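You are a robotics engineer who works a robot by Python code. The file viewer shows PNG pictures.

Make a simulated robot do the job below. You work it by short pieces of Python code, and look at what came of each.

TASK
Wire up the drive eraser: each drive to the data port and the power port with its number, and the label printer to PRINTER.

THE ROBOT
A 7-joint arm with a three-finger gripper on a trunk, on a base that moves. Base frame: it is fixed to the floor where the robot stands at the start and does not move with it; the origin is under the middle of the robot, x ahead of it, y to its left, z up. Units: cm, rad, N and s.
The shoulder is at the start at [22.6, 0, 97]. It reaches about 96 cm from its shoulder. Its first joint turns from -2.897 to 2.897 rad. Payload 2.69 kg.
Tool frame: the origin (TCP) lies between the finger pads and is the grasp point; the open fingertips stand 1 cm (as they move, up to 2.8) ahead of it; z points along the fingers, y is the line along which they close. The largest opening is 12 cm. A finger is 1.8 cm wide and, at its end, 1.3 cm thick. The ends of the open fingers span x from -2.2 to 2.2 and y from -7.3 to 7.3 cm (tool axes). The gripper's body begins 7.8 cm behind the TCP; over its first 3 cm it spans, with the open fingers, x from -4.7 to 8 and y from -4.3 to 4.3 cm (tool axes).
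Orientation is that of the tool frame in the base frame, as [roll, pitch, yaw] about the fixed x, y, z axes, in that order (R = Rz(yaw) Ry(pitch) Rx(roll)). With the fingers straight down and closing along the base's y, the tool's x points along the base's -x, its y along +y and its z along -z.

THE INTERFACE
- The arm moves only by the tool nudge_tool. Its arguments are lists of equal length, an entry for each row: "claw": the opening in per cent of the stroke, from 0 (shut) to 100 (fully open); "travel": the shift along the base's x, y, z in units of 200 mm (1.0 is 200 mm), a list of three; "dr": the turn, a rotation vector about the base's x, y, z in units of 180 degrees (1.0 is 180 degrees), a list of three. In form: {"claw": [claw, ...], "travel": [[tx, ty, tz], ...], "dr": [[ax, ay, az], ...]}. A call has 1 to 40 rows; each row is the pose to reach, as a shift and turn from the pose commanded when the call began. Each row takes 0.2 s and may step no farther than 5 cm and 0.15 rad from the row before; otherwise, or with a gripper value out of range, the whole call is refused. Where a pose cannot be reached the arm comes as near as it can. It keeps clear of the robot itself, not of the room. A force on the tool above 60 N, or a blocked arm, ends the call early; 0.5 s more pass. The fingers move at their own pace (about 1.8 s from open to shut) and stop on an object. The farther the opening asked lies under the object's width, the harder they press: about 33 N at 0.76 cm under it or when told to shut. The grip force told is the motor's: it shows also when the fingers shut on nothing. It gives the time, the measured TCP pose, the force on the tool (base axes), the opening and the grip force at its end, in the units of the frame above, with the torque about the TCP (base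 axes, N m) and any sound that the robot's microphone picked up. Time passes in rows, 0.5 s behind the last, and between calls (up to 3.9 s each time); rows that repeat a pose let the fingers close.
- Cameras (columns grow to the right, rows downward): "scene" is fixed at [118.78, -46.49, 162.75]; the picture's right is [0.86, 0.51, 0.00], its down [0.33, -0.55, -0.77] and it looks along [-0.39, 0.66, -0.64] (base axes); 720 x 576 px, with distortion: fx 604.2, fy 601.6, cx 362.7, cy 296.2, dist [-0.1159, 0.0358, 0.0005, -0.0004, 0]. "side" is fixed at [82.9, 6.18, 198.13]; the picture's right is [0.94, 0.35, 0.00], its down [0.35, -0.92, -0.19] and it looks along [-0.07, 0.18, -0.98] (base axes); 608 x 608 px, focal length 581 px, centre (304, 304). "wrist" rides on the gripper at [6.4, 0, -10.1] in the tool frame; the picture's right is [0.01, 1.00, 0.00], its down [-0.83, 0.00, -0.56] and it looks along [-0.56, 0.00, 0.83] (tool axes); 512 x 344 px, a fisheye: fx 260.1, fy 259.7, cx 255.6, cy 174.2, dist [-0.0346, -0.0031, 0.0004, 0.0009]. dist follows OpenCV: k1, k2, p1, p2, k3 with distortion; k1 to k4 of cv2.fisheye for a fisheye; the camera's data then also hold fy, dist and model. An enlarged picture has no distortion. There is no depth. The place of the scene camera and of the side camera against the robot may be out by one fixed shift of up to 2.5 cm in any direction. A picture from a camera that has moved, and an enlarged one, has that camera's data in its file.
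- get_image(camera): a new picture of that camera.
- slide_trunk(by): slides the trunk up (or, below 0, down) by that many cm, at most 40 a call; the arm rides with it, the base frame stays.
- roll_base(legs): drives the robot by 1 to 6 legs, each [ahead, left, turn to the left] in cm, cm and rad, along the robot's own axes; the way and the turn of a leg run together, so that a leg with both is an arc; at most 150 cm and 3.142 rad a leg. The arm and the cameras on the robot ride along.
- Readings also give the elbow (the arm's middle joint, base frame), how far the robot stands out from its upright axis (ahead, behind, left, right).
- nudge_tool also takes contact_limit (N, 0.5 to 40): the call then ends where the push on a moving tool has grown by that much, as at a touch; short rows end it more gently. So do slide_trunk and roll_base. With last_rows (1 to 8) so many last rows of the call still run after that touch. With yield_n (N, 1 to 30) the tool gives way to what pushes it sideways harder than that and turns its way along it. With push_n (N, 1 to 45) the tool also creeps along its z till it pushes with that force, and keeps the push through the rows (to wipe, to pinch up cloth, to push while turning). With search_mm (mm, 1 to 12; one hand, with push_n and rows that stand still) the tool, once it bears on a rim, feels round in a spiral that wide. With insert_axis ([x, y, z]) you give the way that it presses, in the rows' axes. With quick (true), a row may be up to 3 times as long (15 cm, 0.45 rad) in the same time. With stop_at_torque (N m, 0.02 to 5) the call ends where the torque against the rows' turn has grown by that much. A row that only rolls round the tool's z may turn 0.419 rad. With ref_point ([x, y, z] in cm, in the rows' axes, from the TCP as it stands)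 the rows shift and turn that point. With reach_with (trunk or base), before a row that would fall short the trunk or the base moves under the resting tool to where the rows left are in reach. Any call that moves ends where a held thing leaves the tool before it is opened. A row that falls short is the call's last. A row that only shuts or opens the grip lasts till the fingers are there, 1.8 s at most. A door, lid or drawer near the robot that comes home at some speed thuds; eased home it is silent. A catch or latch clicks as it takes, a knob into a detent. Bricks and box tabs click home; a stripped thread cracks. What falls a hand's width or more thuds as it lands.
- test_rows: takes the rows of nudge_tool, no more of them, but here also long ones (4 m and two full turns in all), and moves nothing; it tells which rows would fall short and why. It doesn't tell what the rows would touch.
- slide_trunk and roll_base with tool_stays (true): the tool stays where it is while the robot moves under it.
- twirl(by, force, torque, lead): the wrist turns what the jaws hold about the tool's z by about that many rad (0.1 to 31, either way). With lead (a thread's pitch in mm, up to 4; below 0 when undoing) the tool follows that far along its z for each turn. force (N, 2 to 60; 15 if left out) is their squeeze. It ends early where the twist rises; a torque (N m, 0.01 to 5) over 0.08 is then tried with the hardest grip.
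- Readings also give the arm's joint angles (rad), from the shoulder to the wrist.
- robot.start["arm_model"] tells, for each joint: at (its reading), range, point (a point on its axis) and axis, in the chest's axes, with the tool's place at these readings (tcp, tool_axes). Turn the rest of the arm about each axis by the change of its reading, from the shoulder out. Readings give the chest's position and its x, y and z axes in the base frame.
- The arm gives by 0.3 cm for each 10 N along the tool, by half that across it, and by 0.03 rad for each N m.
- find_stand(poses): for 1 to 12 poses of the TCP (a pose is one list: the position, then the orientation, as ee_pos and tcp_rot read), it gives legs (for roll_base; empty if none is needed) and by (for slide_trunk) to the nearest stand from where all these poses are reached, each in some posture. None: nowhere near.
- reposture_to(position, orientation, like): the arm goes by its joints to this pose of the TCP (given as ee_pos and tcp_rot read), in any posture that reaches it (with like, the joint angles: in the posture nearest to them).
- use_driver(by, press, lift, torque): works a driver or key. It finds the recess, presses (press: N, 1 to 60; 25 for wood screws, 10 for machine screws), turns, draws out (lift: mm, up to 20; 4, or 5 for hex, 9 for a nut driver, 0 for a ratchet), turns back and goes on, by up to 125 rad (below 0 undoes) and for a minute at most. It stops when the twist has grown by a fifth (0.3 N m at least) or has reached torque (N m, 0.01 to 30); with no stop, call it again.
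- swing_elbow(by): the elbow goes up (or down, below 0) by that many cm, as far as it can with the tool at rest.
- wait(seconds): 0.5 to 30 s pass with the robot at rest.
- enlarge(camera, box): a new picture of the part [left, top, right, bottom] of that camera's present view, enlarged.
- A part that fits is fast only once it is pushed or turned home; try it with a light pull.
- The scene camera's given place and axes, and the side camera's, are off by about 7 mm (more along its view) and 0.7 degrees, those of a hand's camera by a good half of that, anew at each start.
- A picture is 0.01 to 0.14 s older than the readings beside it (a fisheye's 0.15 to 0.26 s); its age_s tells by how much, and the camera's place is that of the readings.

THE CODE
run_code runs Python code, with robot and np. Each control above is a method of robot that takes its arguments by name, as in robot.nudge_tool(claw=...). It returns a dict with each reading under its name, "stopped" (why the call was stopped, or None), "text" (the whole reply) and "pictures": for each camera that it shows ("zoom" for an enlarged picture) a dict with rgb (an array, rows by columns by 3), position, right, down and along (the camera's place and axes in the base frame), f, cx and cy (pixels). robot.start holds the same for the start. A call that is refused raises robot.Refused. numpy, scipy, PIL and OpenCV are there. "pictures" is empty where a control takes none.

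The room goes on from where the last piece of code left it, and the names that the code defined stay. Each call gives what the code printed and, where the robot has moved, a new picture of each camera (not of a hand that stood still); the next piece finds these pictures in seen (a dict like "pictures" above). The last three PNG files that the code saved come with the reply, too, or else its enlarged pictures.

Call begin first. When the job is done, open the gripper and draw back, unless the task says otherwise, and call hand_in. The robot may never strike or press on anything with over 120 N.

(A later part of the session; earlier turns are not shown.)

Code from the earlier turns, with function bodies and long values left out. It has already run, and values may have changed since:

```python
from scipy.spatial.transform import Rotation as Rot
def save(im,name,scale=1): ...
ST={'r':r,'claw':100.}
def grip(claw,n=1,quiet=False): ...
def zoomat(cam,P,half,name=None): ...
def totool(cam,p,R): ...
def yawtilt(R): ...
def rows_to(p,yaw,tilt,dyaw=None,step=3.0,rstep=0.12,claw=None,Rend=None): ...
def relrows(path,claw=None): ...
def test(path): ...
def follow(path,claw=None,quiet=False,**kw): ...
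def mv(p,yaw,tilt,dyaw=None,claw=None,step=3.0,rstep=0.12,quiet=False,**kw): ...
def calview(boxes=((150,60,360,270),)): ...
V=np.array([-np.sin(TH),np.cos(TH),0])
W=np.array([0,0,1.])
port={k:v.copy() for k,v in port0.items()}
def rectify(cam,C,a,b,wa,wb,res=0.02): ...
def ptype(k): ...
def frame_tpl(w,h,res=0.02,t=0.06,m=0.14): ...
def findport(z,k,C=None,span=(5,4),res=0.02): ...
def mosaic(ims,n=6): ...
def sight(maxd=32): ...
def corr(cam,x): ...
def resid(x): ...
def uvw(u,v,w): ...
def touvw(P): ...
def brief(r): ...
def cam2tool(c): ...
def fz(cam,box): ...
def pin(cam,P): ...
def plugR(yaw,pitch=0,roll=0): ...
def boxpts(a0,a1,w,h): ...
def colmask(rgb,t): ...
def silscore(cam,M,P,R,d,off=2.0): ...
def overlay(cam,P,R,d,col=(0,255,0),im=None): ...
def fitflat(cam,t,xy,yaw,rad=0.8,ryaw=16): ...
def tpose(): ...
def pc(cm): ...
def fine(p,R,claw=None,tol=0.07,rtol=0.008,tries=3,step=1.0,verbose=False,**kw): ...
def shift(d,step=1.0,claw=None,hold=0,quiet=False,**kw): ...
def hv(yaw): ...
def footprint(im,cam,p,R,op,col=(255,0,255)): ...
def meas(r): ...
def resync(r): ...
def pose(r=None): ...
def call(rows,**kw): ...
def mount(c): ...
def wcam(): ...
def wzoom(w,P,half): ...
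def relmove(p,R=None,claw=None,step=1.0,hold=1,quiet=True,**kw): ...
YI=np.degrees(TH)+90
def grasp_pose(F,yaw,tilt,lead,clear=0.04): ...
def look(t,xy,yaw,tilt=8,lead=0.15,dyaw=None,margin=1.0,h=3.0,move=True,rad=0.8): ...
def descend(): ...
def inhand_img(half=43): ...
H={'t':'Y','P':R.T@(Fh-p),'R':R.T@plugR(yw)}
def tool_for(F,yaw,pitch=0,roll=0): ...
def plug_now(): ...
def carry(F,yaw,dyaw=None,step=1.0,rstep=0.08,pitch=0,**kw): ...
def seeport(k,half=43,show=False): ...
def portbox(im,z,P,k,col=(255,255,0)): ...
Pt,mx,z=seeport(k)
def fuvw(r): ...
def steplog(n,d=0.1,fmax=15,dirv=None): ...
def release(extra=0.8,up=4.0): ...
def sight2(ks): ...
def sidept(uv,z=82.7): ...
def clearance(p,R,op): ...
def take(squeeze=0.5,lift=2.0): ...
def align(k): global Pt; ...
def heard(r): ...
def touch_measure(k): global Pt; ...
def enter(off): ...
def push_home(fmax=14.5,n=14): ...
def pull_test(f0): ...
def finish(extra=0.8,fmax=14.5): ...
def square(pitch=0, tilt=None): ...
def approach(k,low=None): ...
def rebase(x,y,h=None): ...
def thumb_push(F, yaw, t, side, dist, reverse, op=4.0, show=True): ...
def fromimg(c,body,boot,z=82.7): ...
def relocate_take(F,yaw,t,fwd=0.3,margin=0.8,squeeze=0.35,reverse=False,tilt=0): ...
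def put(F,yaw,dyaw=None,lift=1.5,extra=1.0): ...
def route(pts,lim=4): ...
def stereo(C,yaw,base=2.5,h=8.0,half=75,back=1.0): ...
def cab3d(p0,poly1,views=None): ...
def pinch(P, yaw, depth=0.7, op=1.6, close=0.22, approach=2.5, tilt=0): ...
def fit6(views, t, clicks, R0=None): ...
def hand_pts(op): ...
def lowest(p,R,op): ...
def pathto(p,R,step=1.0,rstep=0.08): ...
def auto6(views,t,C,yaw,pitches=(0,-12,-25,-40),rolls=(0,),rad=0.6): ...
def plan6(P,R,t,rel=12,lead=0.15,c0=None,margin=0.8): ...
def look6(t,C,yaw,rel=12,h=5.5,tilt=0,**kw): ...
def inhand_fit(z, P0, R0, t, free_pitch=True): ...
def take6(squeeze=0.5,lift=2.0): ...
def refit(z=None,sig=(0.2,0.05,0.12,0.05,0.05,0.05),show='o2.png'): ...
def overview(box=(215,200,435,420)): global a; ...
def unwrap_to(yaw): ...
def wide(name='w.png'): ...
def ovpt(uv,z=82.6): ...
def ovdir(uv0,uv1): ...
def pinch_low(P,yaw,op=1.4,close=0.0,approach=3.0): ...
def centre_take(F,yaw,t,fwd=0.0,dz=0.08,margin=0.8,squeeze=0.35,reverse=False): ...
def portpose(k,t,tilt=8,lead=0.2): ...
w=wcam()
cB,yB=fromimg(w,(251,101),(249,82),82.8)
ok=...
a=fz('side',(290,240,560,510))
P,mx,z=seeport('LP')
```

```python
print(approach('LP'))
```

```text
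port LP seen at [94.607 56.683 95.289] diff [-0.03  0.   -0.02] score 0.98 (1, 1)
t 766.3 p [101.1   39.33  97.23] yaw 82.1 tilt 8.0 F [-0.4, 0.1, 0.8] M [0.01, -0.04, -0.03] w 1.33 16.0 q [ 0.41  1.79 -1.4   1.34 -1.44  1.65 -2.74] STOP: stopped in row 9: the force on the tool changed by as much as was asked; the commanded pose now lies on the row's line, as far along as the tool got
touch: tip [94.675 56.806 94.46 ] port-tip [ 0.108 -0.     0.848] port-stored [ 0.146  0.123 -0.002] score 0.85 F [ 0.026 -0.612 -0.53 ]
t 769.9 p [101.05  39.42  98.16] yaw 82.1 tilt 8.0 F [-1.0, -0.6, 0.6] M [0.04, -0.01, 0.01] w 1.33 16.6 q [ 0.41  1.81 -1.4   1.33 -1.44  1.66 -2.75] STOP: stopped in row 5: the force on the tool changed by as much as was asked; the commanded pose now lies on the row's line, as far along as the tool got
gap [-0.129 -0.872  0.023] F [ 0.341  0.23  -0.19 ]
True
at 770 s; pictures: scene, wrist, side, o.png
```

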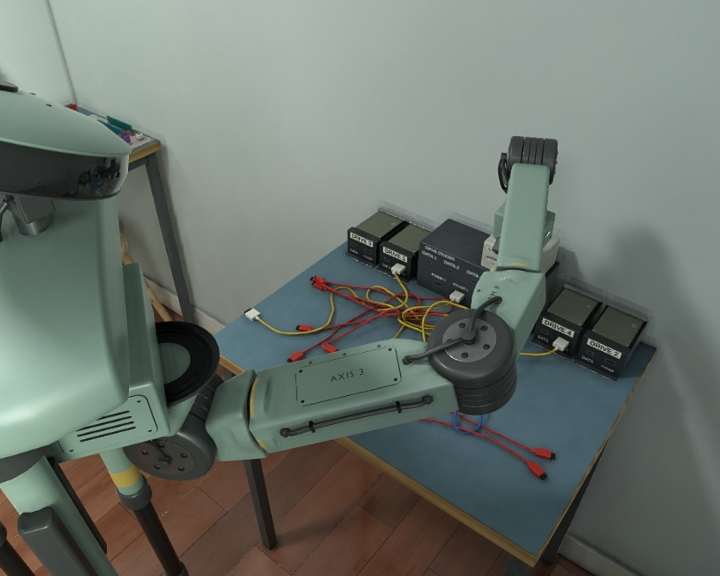

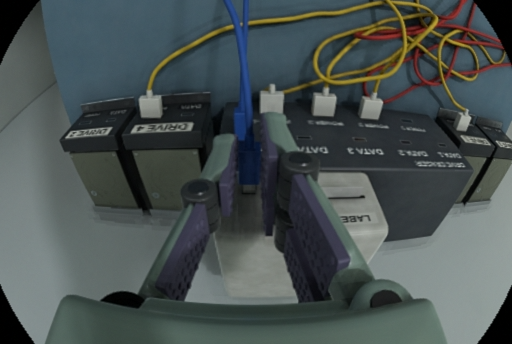

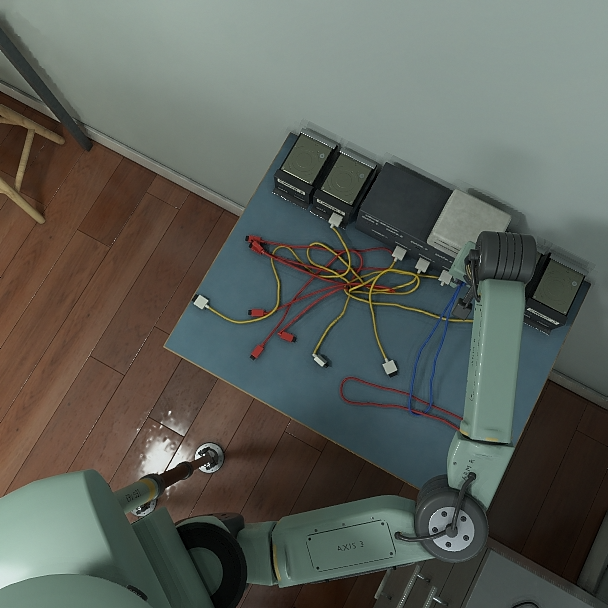

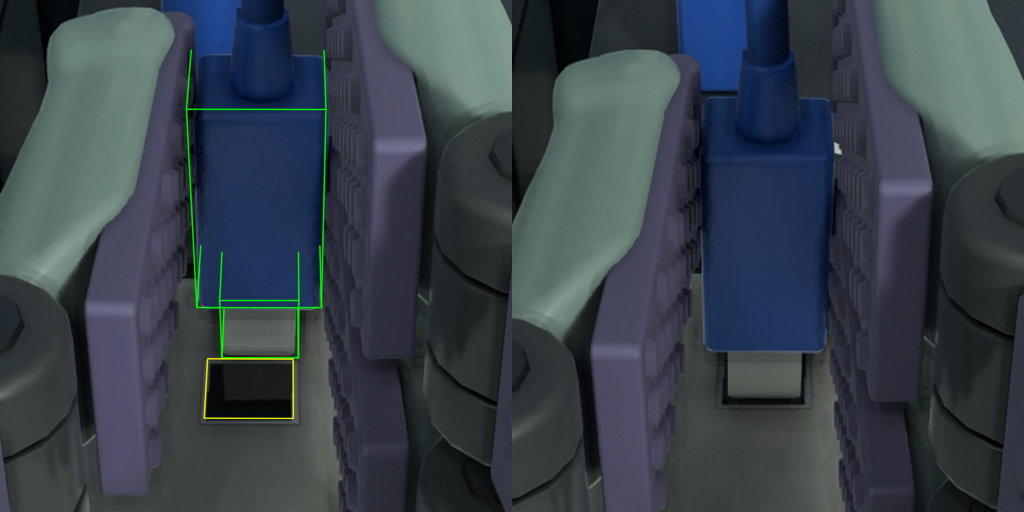

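```python
r=shift(V*0.3,step=0.1,contact_limit=3.5,quiet=True);r=grip(ST['claw'],2,True);g=touvw(plug_now()[0])-touvw(Pt);print(g,fuvw(r))
if g[1]>-0.75:print(finish(extra=0.7))
else:save(inhand_img()['rgb'],'o.png')
```

```text
t 771.7 p [101.12  39.57  98.05] yaw 81.8 tilt 7.7 F [1.3, -0.2, -0.8] M [-0.01, -0.02, -0.01] w 1.33 17.0 q [ 0.4   1.81 -1.4   1.31 -1.44  1.67 -2.75] STOP: stopped in row 3: the force on the tool changed by as much as was asked; the commanded pose now lies on the row's line, as far along as the tool got
[-0.102 -0.677 -0.071] [ 0.617  0.491 -0.1  ]
  0 gap [-0.105 -0.667 -0.074] F [ 0.103 -2.803 -0.34 ] 1.33 17.0 []
  1 gap [-0.148 -0.694 -0.065] F [-0.608 -6.206 -0.57 ] 1.33 16.4 []
  2 gap [-0.282 -0.536  0.029] F [-0.135 -7.765 -0.5  ] 1.33 16.6 []
  3 gap [-0.171 -0.418 -0.069] F [-0.601 -9.831 -0.55 ] 1.33 16.9 []
  4 gap [-0.107 -0.473 -0.032] F [ -0.018 -12.172   0.17 ] 1.33 16.6 []
  5 gap [-0.22  -0.043  0.049] F [ 0.452 -9.349 -0.34 ] 1.33 16.6 ['heard: snap']
  6 gap [-0.216 -0.002  0.049] F [ 0.456 -9.378 -0.61 ] 1.33 16.6 []
  7 gap [-0.15   0.026 -0.012] F [ -0.353 -13.371   1.13 ] 1.33 16.4 []
  8 gap [-0.128  0.059 -0.012] F [  0.954 -14.479   1.25 ] 1.33 17.1 []
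  9 gap [-0.165  0.282 -0.094] F [  0.797 -14.935   0.96 ] 1.33 16.3 []
pull [ 0.779  4.14  -0.21 ] gap [-0.14   0.084 -0.136] []
t 784.8 p [100.99  39.63 102.24] yaw 82.1 tilt 8.2 F [0.0, -0.2, 0.4] M [-0.02, 0.01, 0.03] w 2.05 0.1 q [ 0.37  1.86 -1.37  1.24 -1.4   1.72 -2.78] 
True
at 785 s; pictures: scene, wrist, side, o.png
```

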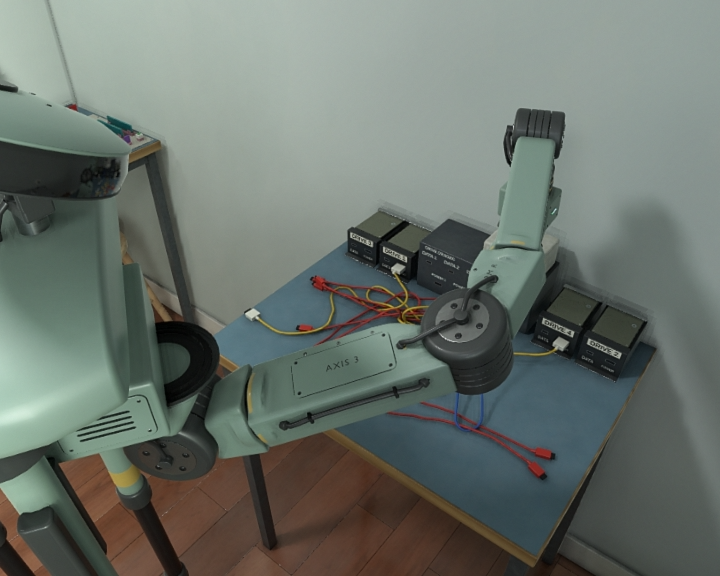

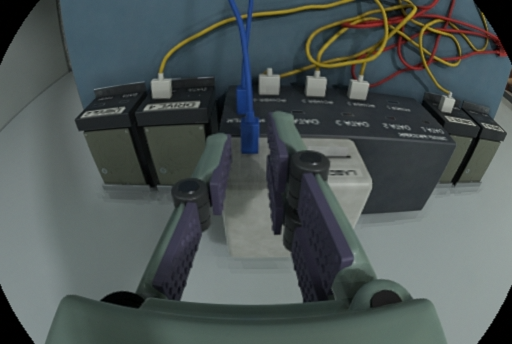

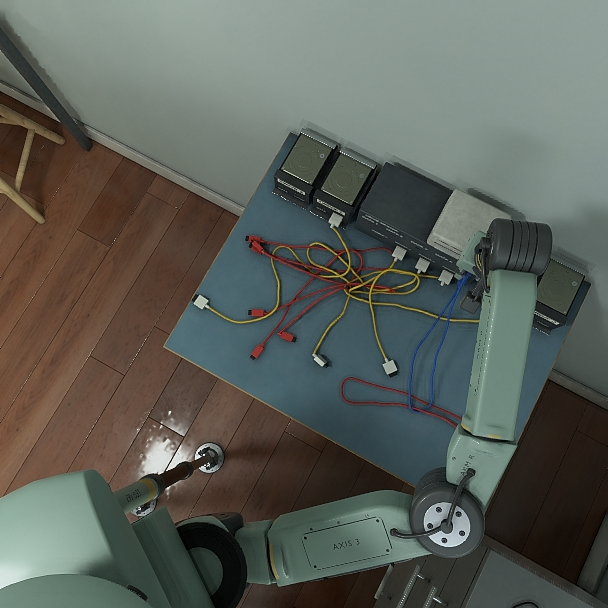

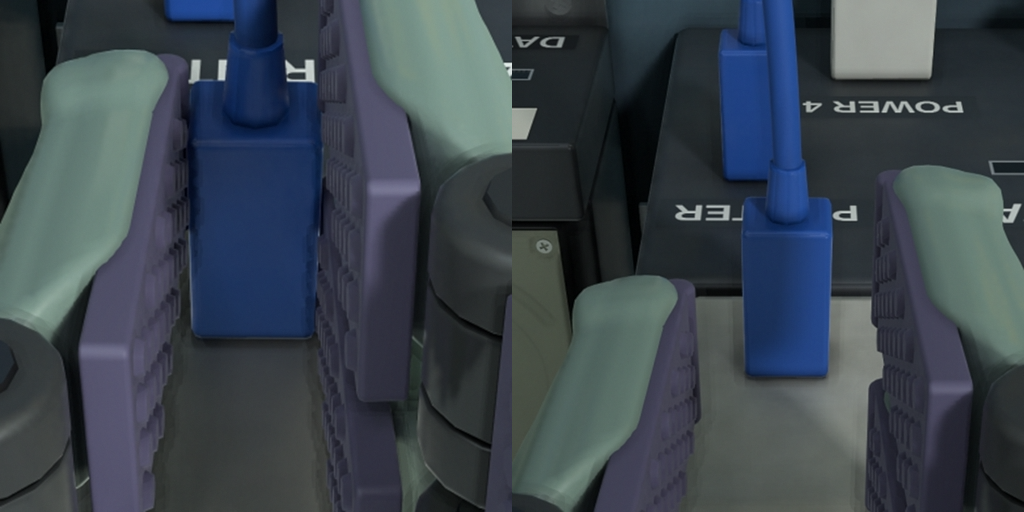

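```python
def push_home(fmax=13.5,n=16):
    snap=False
    for i in range(n):
        r=shift(V*0.15,hold=2,quiet=True);f=fuvw(r);p,R=meas(r);g=touvw(p+R@H['P'])-touvw(Pt);h=heard(r)
        snap=snap or bool(h)
        print(' ',i,'gap',g,'F',f,r['gripper_width'],r['finger_force'],h)
        if r['stopped'] or -f[1]>fmax or (snap and not h and -f[1]>12):break
    return snap,-f[1]
shift(-V*6+W*1.5,step=1.5,quiet=True)
c,y=fromimg(a,(338/1.5,430/1.5),(326/1.5,403/1.5));print(c,y)
mv([93,25,103],y,8,quiet=True,dyaw=unwrap_to(y))
look('Y',c,y,tilt=8,lead=0.2,margin=0.8)
```

```text
[95.089 21.571 82.7  ] -46.963265776277446
plug [95.922 20.842 82.38 ] yaw -46.0 score 0.77 q [ 0.64  1.9  -1.58  1.96 -1.29  1.58 -0.15]
at 793 s; pictures: scene, wrist, side, o.png
```

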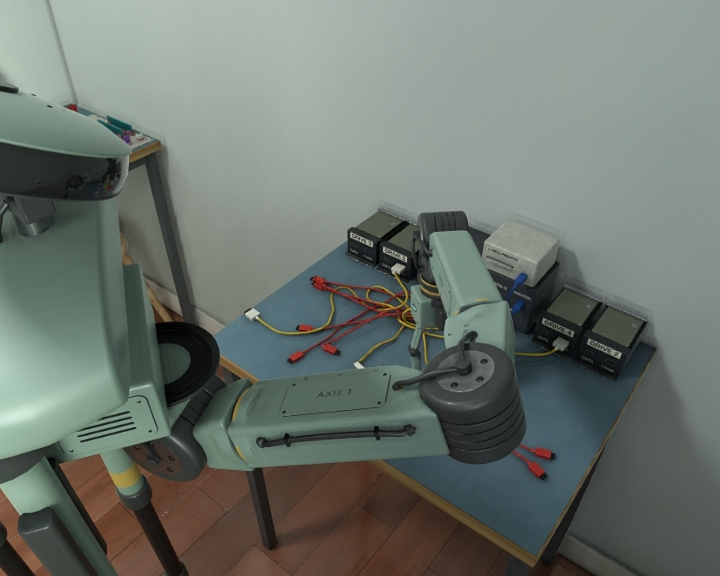

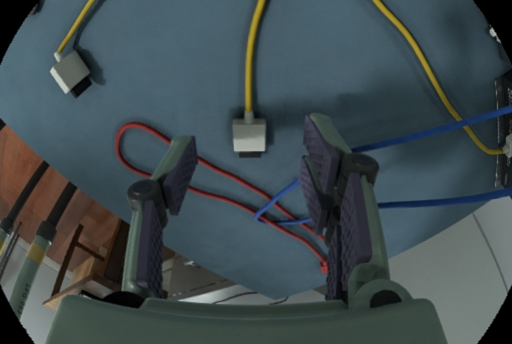

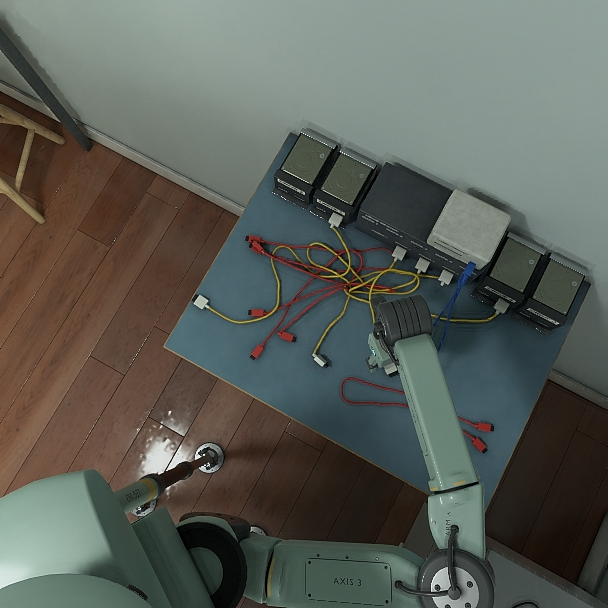

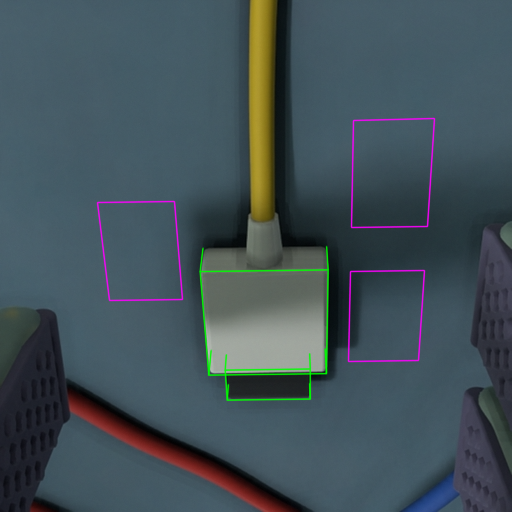

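```python
ok=take();square(0)
if ok:
    print(route([(np.array([96,21,92]),-46),(np.array([99,20,104]),-40)],lim=2.5))
    a=fz('side',(260,220,470,430));save(a['rgb'],'ov.png',1.5)
    z=fz('scene',(330,230,520,420));save(z['rgb'],'a.png',1.3)
```

```text
second look [-0.123 -0.05   0.   ] 0.3 0.78
t 796.8 p [94.04 22.99 85.2 ] yaw -45.8 tilt 7.8 F [0.5, -0.2, -0.6] M [-0.03, 0.0, 0.03] w 3.04 0.1 q [ 0.63  1.86 -1.64  1.98 -1.35  1.53 -0.15] 
t 798.8 p [94.04 22.99 85.2 ] yaw -45.8 tilt 7.8 F [0.02, -0.06, 0.2] M [-0.04, 0.01, 0.01] w 2.2 18.7 q [ 0.63  1.86 -1.64  1.98 -1.35  1.53 -0.15] 
in hand [-2.352 -0.072  3.132] yaw off -0.5 score 0.61
t 800.1 p [93.86 23.13 87.23] yaw -45.8 tilt 7.8 F [0.3, 0.9, 0.5] M [0.0, 0.01, -0.03] w 2.2 18.7 q [ 0.64  1.88 -1.6   1.97 -1.31  1.56 -0.16] 
t 803.5 p [94.04 22.94 94.68] yaw -45.8 tilt 7.8 F [-0.6, 0.3, 1.0] M [-0.01, -0.02, 0.0] w 2.2 19.0 q [ 0.66  1.97 -1.47  1.91 -1.19  1.66 -0.21] 
t 808.9 p [ 97.12  21.86 106.84] yaw -40.4 tilt 8.3 F [0.0, 0.2, 0.5] M [0.0, 0.0, 0.01] w 2.2 18.6 q [ 0.71  2.08 -1.29  1.72 -1.07  1.87 -0.44] 
True
at 809 s; pictures: scene, wrist, side, o.png, ov.png, a.png
```

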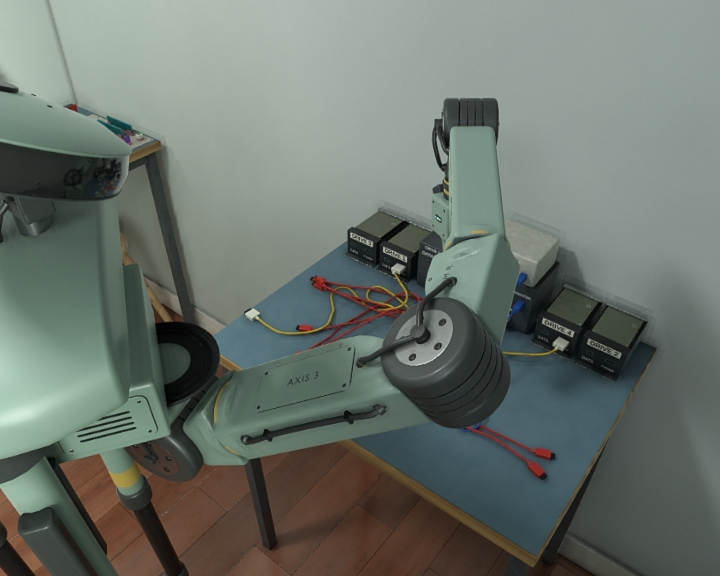

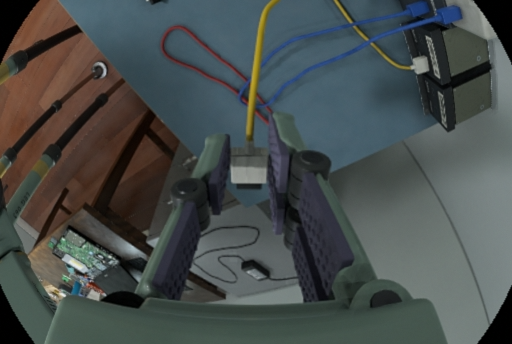

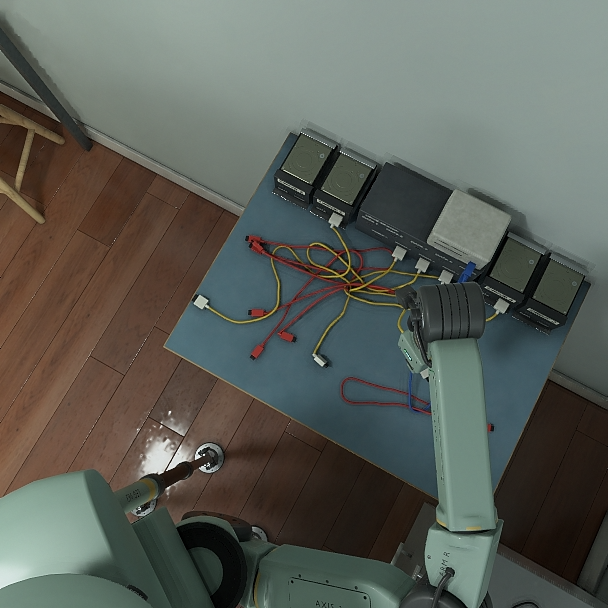

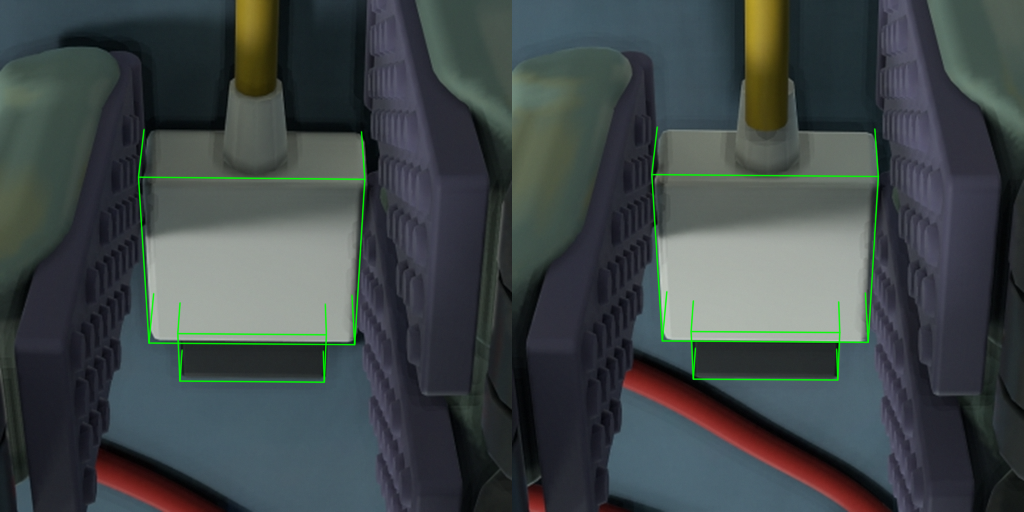

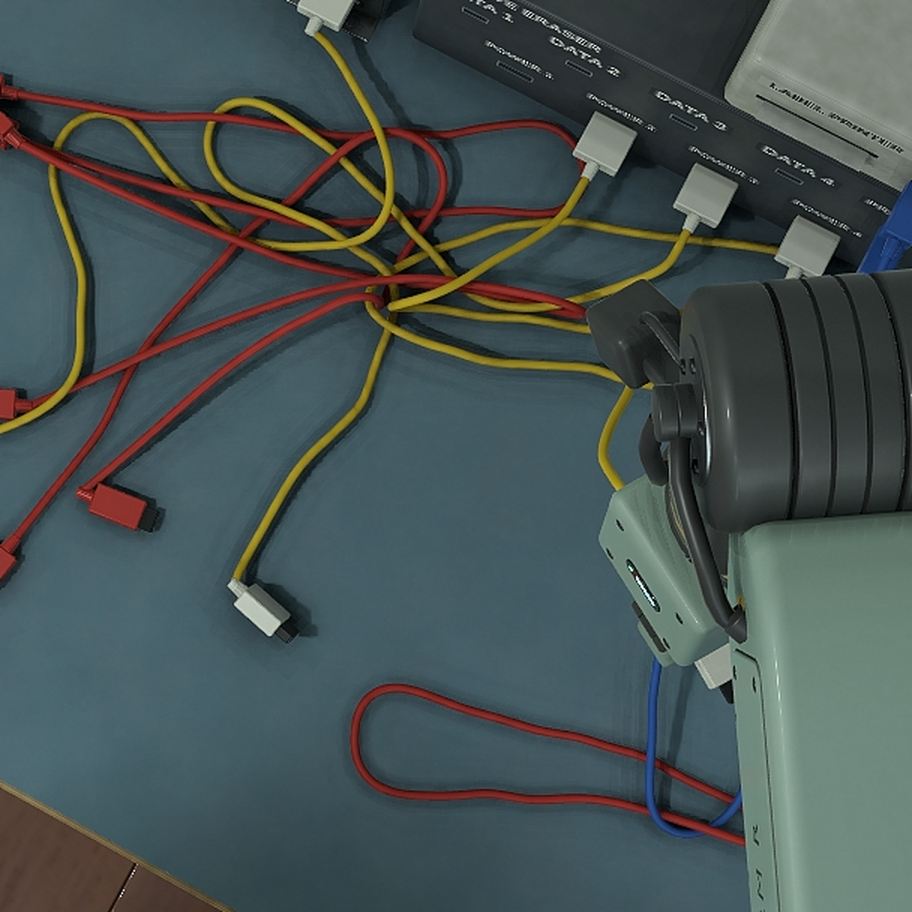

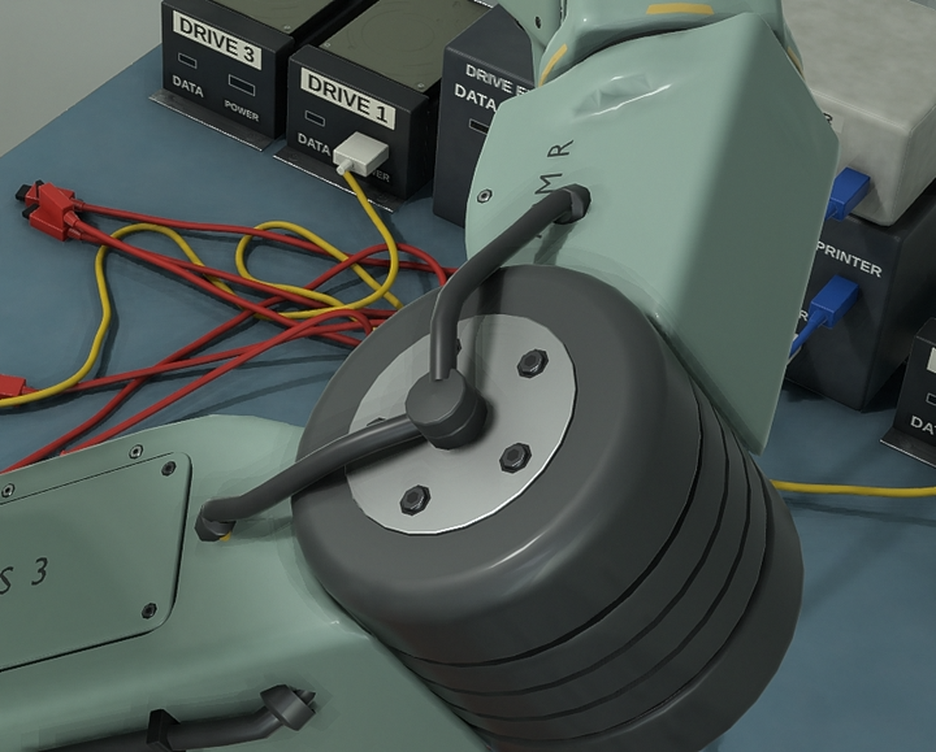

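```python
print(route([(np.array([109,11,103]),-35)],lim=2.5))
a=fz('side',(300,230,500,430));save(a['rgb'],'ov.png',1.5)
```

```text
t 815.0 p [106.6   12.72 105.71] yaw -34.8 tilt 7.6 F [-0.5, 0.2, -0.3] M [0.02, -0.01, 0.01] w 2.2 19.1 q [ 1.04  1.96 -1.18  1.85 -1.16  1.91 -0.75] 
True
at 815 s; pictures: scene, wrist, side, ov.png
```

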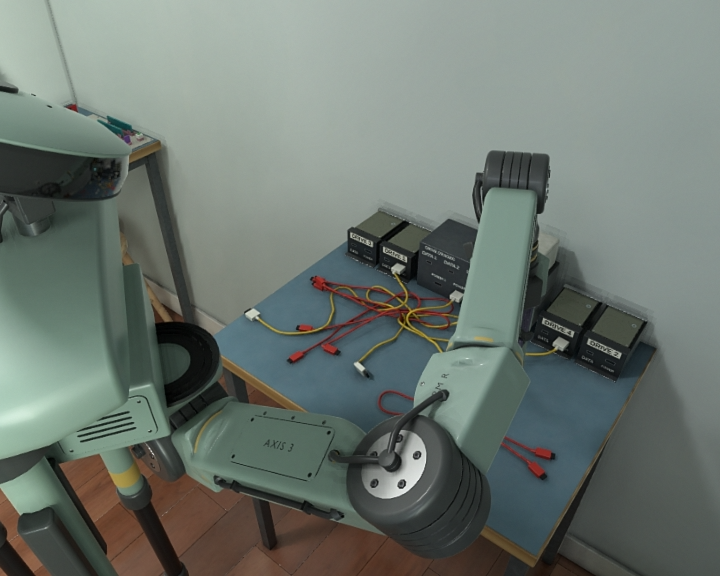

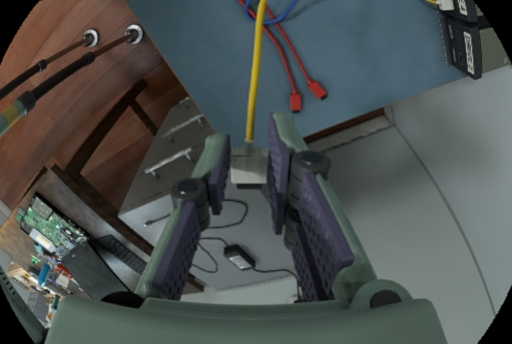

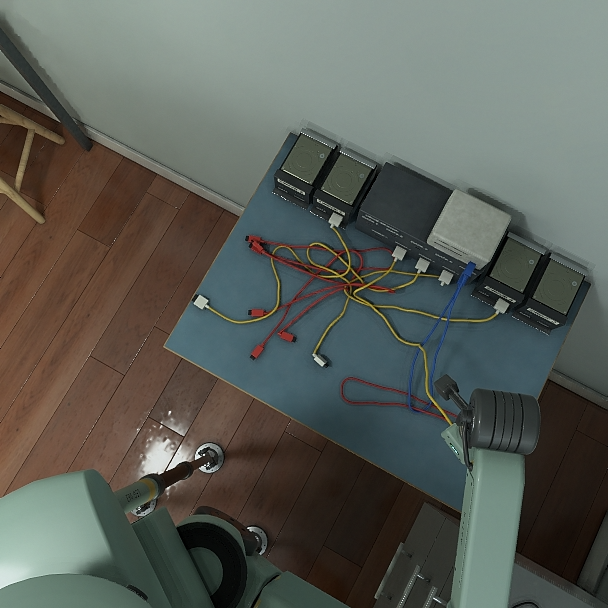

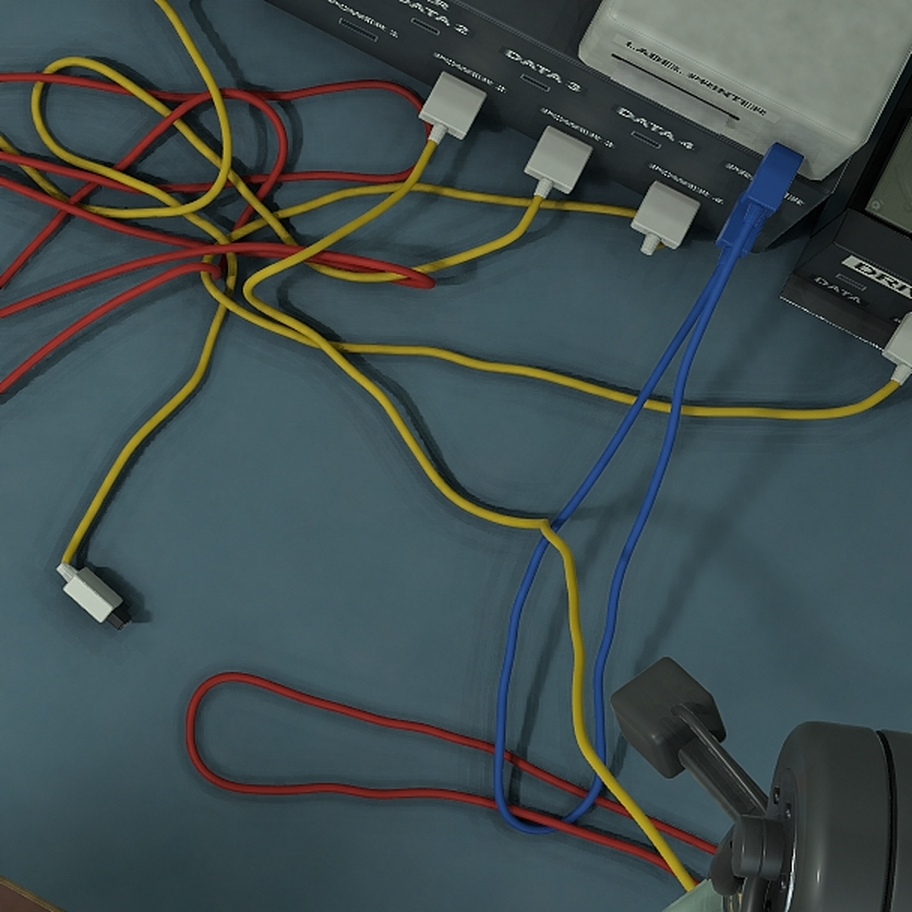

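```python
print(route([(np.array([118,6,99]),-20)],lim=2.5))
a=fz('side',(300,230,520,450));save(a['rgb'],'ov.png',1.5)
ps=[]
for k,t in(('d2D','R'),('d2P','Y')):
    p,R=portpose(k,t);ps.append(list(p)+list(Rot.from_matrix(R).as_euler('xyz')))
print(robot.find_stand(poses=ps)['text'])
```

```text
t 819.9 p [115.3    6.96 101.92] yaw -20.1 tilt 8.4 F [0.8, -0.1, -0.3] M [-0.02, 0.02, 0.0] w 2.2 18.4 q [ 1.25  1.87 -1.22  1.87 -1.32  1.85 -1.24] 
True
legs: [[15.0, 0.0, 0.0]]
by: 0.0
at 820 s; pictures: scene, wrist, side, ov.png
```

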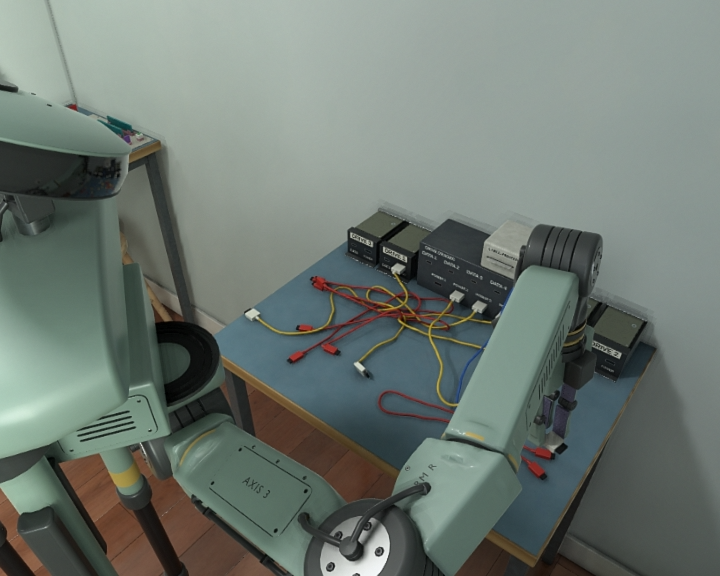

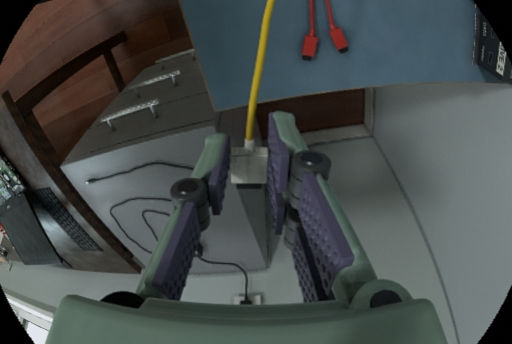

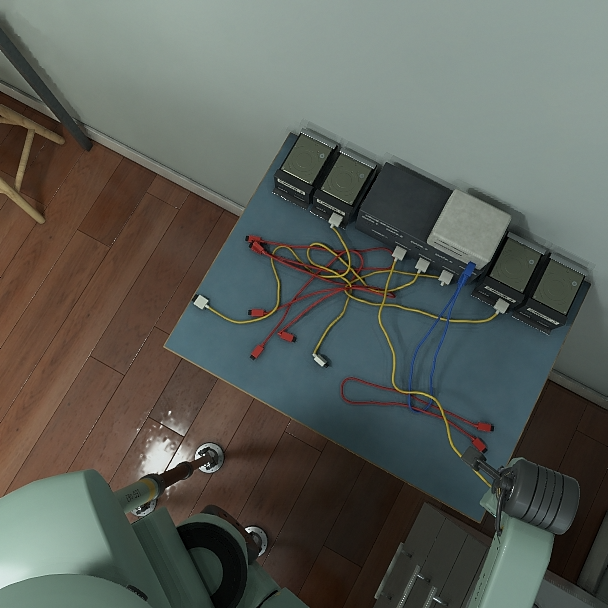

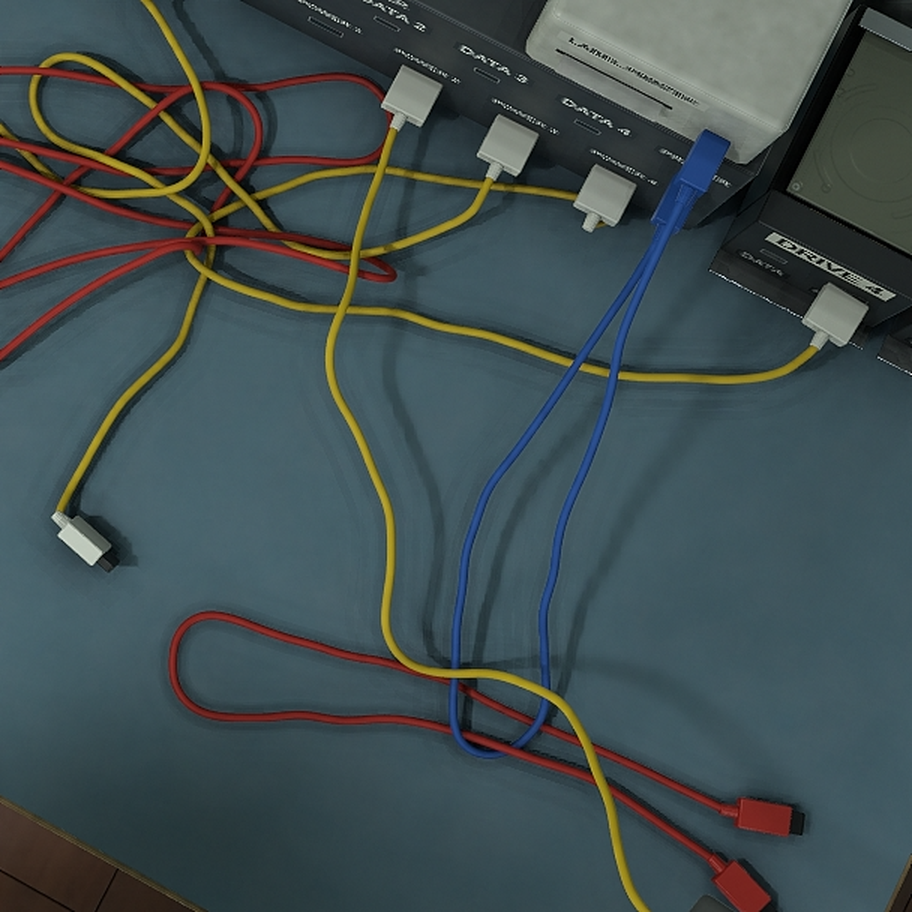

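```python
print(route([(np.array([122,18,96]),20),(np.array([120.5,28,91]),55)],lim=3))
rebase(69,-25.5,46)
for k,t in(('d2P','Y'),('d2D','R'),('d4D','R')):
    p,R=portpose(k,t);y,tl=yawtilt(R)
    print(k,p,test(rows_to(p+V*0.4,y+0.03,tl,step=3))['text'][:400])
```

```text
t 824.9 p [119.42  17.24  98.71] yaw 20.2 tilt 7.7 F [-0.8, -0.2, 0.0] M [-0.03, -0.02, 0.0] w 2.2 19.3 q [ 1.01  1.83 -1.35  1.61 -1.42  1.72 -2.  ] 
t 829.3 p [119.09  25.67  93.58] yaw 54.9 tilt 8.1 F [0.8, -0.4, -0.4] M [0.04, -0.01, 0.0] w 2.2 18.3 q [ 0.82  1.74 -1.41  1.45 -1.5   1.63 -2.59] 
True
t 833.5 p [119.07  25.62  93.6 ] yaw 54.9 tilt 8.3 F [-0.4, -0.5, -0.2] M [0.03, -0.03, 0.0] w 2.2 18.5 q [ 0.99  1.74 -1.34  1.9  -1.43  1.62 -2.36] 
[69.12, -25.61, 0.796]
d2P [120.328  37.491  87.586] every row is in reach
d2D [116.449  38.033  87.698] every row is in reach
d4D [107.526  39.304  87.704] every row is in reach
at 834 s; pictures: scene, wrist, side
```

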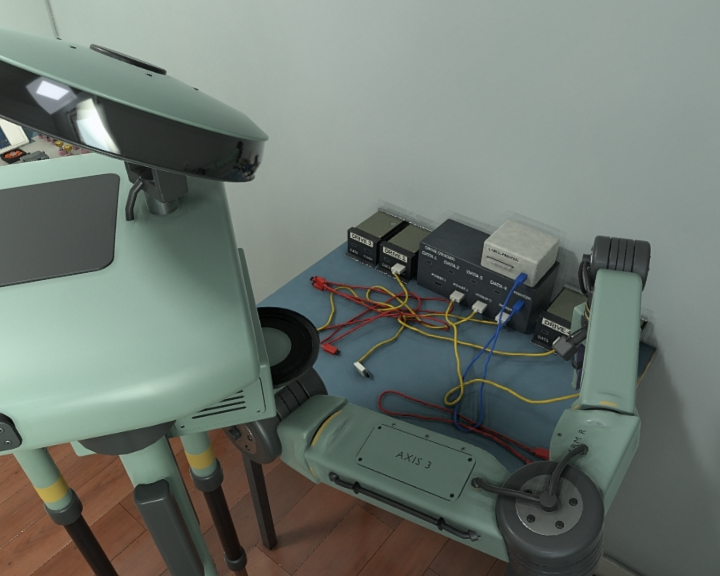

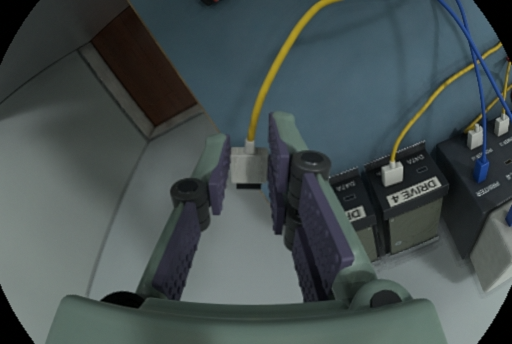

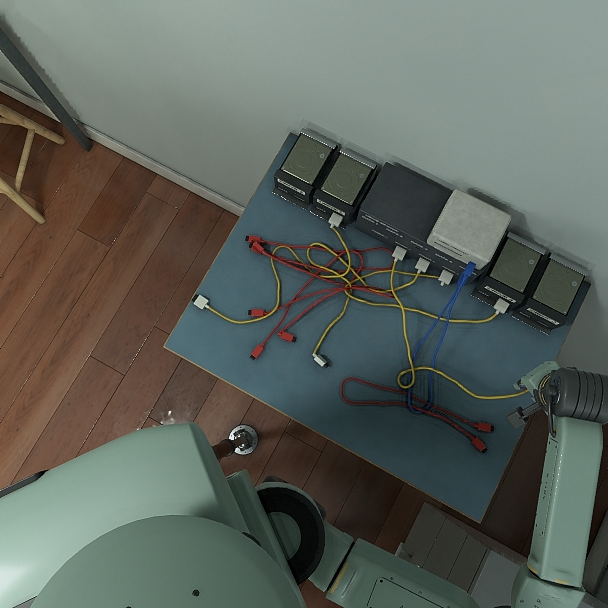

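```python
ok=route([(port['d2P']-V*7+W*2.5,YI),(port['d2P']-V*3.0,YI)],lim=3)
a=fz('side',(340,280,520,460));save(a['rgb'],'ov.png',1.5)
if ok:print(approach('d2P'))
```

```text
t 836.9 p [118.98  30.46  90.41] yaw 81.8 tilt 8.1 F [0.2, 0.5, -0.2] M [0.04, 0.0, -0.03] w 2.21 18.6 q [ 0.87  1.67 -1.4   1.78 -1.48  1.58 -2.84] 
t 839.7 p [119.96  34.6   87.71] yaw 81.8 tilt 8.1 F [-0.8, 0.7, 0.4] M [0.0, 0.01, 0.02] w 2.23 18.4 q [ 0.76  1.64 -1.46  1.65 -1.52  1.54 -2.88] 
port d2P seen at [113.732  56.72   84.891] diff [-0.17   0.     0.063] score 0.93 (1.04, 1)
t 843.2 p [120.13  36.84  86.97] yaw 82.1 tilt 8.0 F [-1.0, -2.3, -1.0] M [-0.06, -0.04, -0.02] w 2.23 18.8 q [ 0.7   1.64 -1.47  1.58 -1.54  1.53 -2.89] STOP: stopped in row 7: the force on the tool changed by as much as was asked; the commanded pose now lies on the row's line, as far along as the tool got
touch: tip [113.889  56.72   84.155] port-tip [-0.025  0.     0.884] port-stored [-0.038 -0.     0.213] score 0.90 F [-0.019 -1.366 -0.42 ]
t 847.4 p [119.97  36.89  87.77] yaw 82.0 tilt 7.8 F [0.1, -0.2, 0.3] M [-0.03, -0.07, -0.03] w 2.24 18.8 q [ 0.7   1.65 -1.46  1.57 -1.53  1.54 -2.89] STOP: stopped in row 6: the force on the tool changed by as much as was asked; the commanded pose now lies on the row's line, as far along as the tool got
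gap [-0.046 -0.643 -0.065] F [ 0.341 -0.487 -0.44 ]
True
at 848 s; pictures: scene, wrist, side, ov.png, o.png
```

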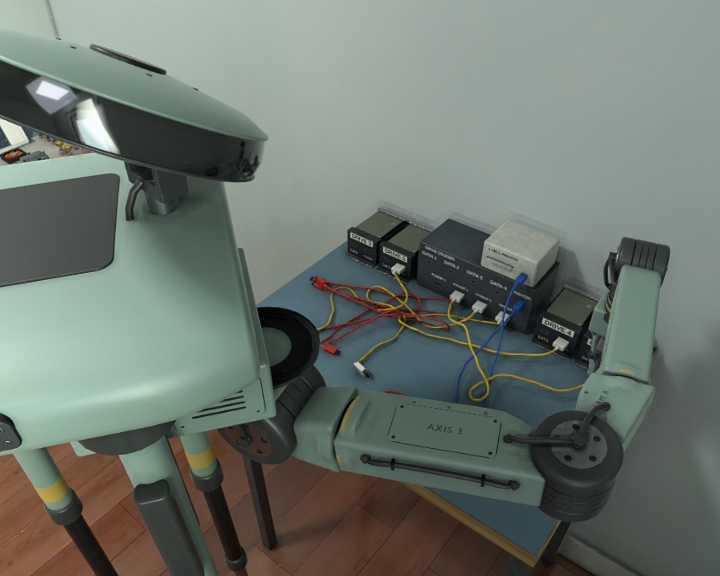

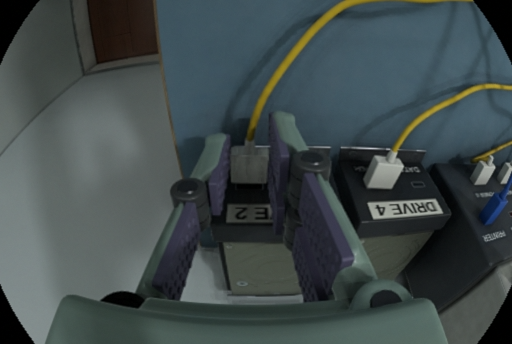

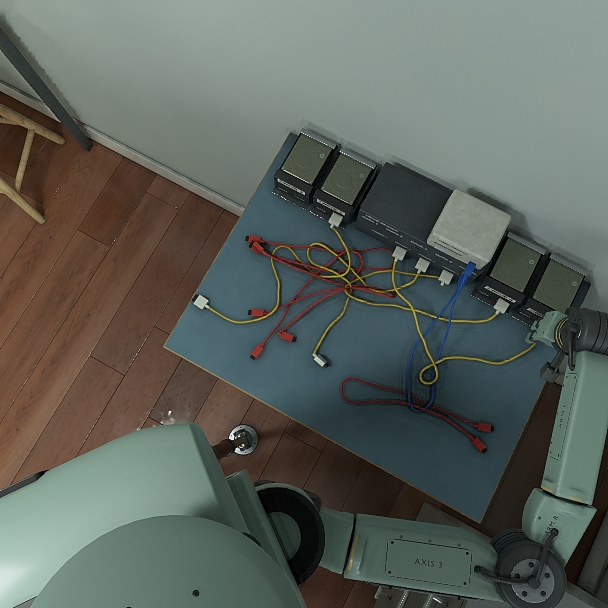

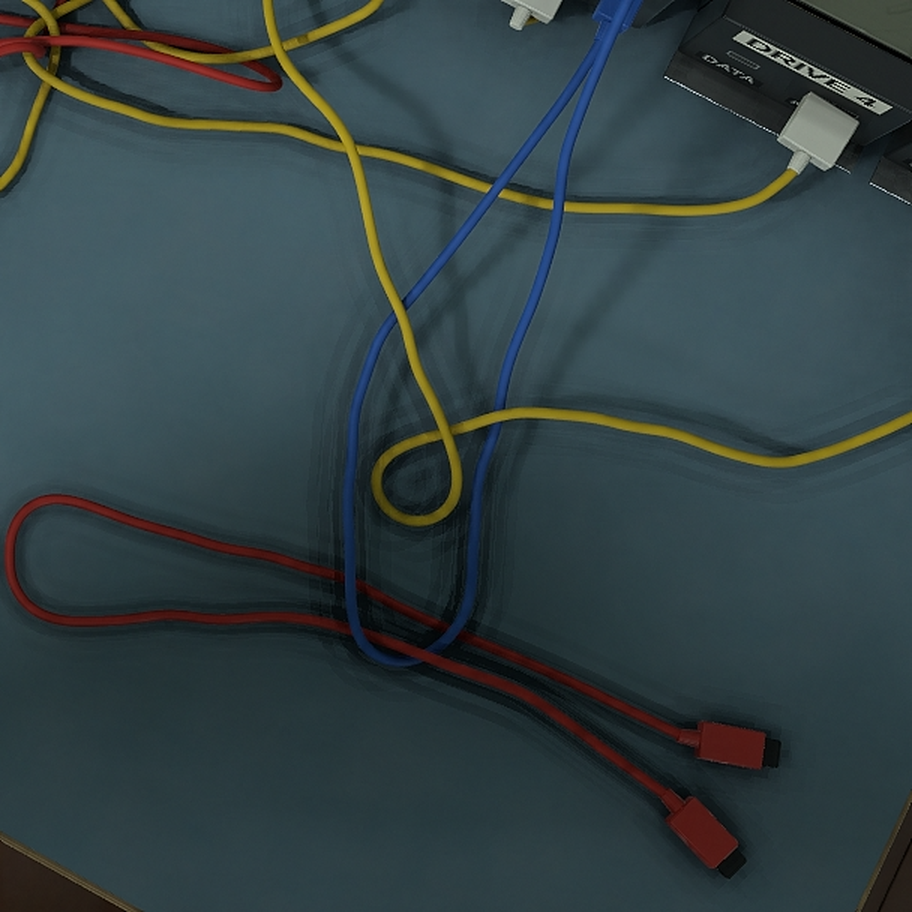

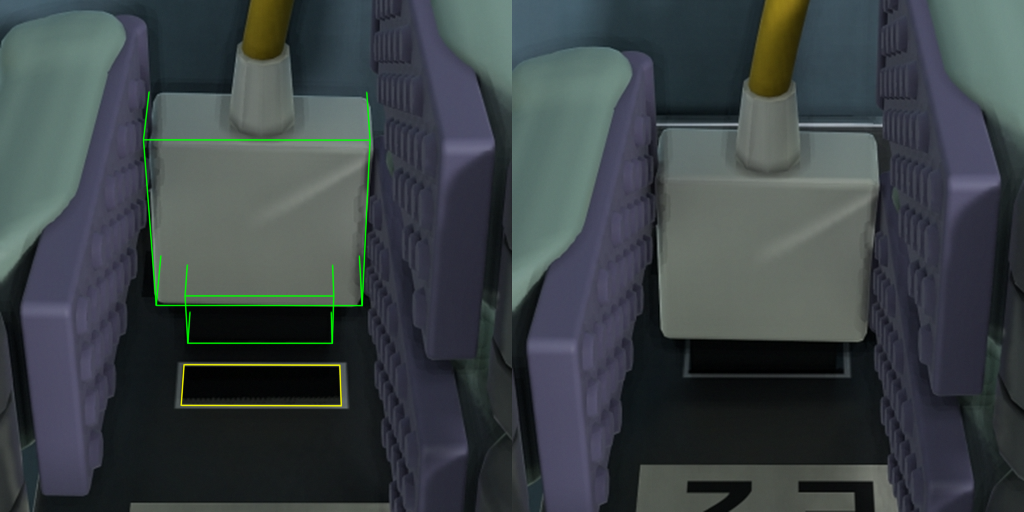

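```python
print(finish(extra=0.7))
```

```text
0 gap [-0.165 -0.656 -0.043] F [-0.17  -3.518  0.59 ] 2.24 18.5 []
  1 gap [-0.175 -0.62  -0.045] F [ 0.548 -5.093  0.66 ] 2.24 18.8 []
  2 gap [-0.15  -0.521 -0.111] F [ 0.076 -7.19   0.94 ] 2.24 19.1 []
  3 gap [-0.019 -0.244 -0.116] F [-0.914 -9.259  0.38 ] 2.24 18.5 []
  4 gap [-0.07  -0.221 -0.056] F [ -0.553 -10.097   0.47 ] 2.24 18.5 []
  5 gap [-0.065 -0.178 -0.062] F [ 0.475 -9.154  0.5  ] 2.24 18.9 []
  6 gap [ 0.068  0.039 -0.067] F [ 0.02  -9.723  0.26 ] 2.24 18.5 ['heard: snap']
  7 gap [ 0.08   0.053 -0.065] F [ -0.561 -13.117   0.83 ] 2.19 18.4 []
pull [ 1.658  2.274 -2.27 ] gap [ 0.079  0.061 -0.066] []
t 860.2 p [119.93  36.62  91.87] yaw 82.5 tilt 8.0 F [0.6, -0.7, 0.4] M [0.0, -0.02, 0.0] w 2.92 0.1 q [ 0.7   1.7  -1.41  1.55 -1.47  1.6  -2.91] 
True
at 860 s; pictures: scene, wrist, side, o.png
```

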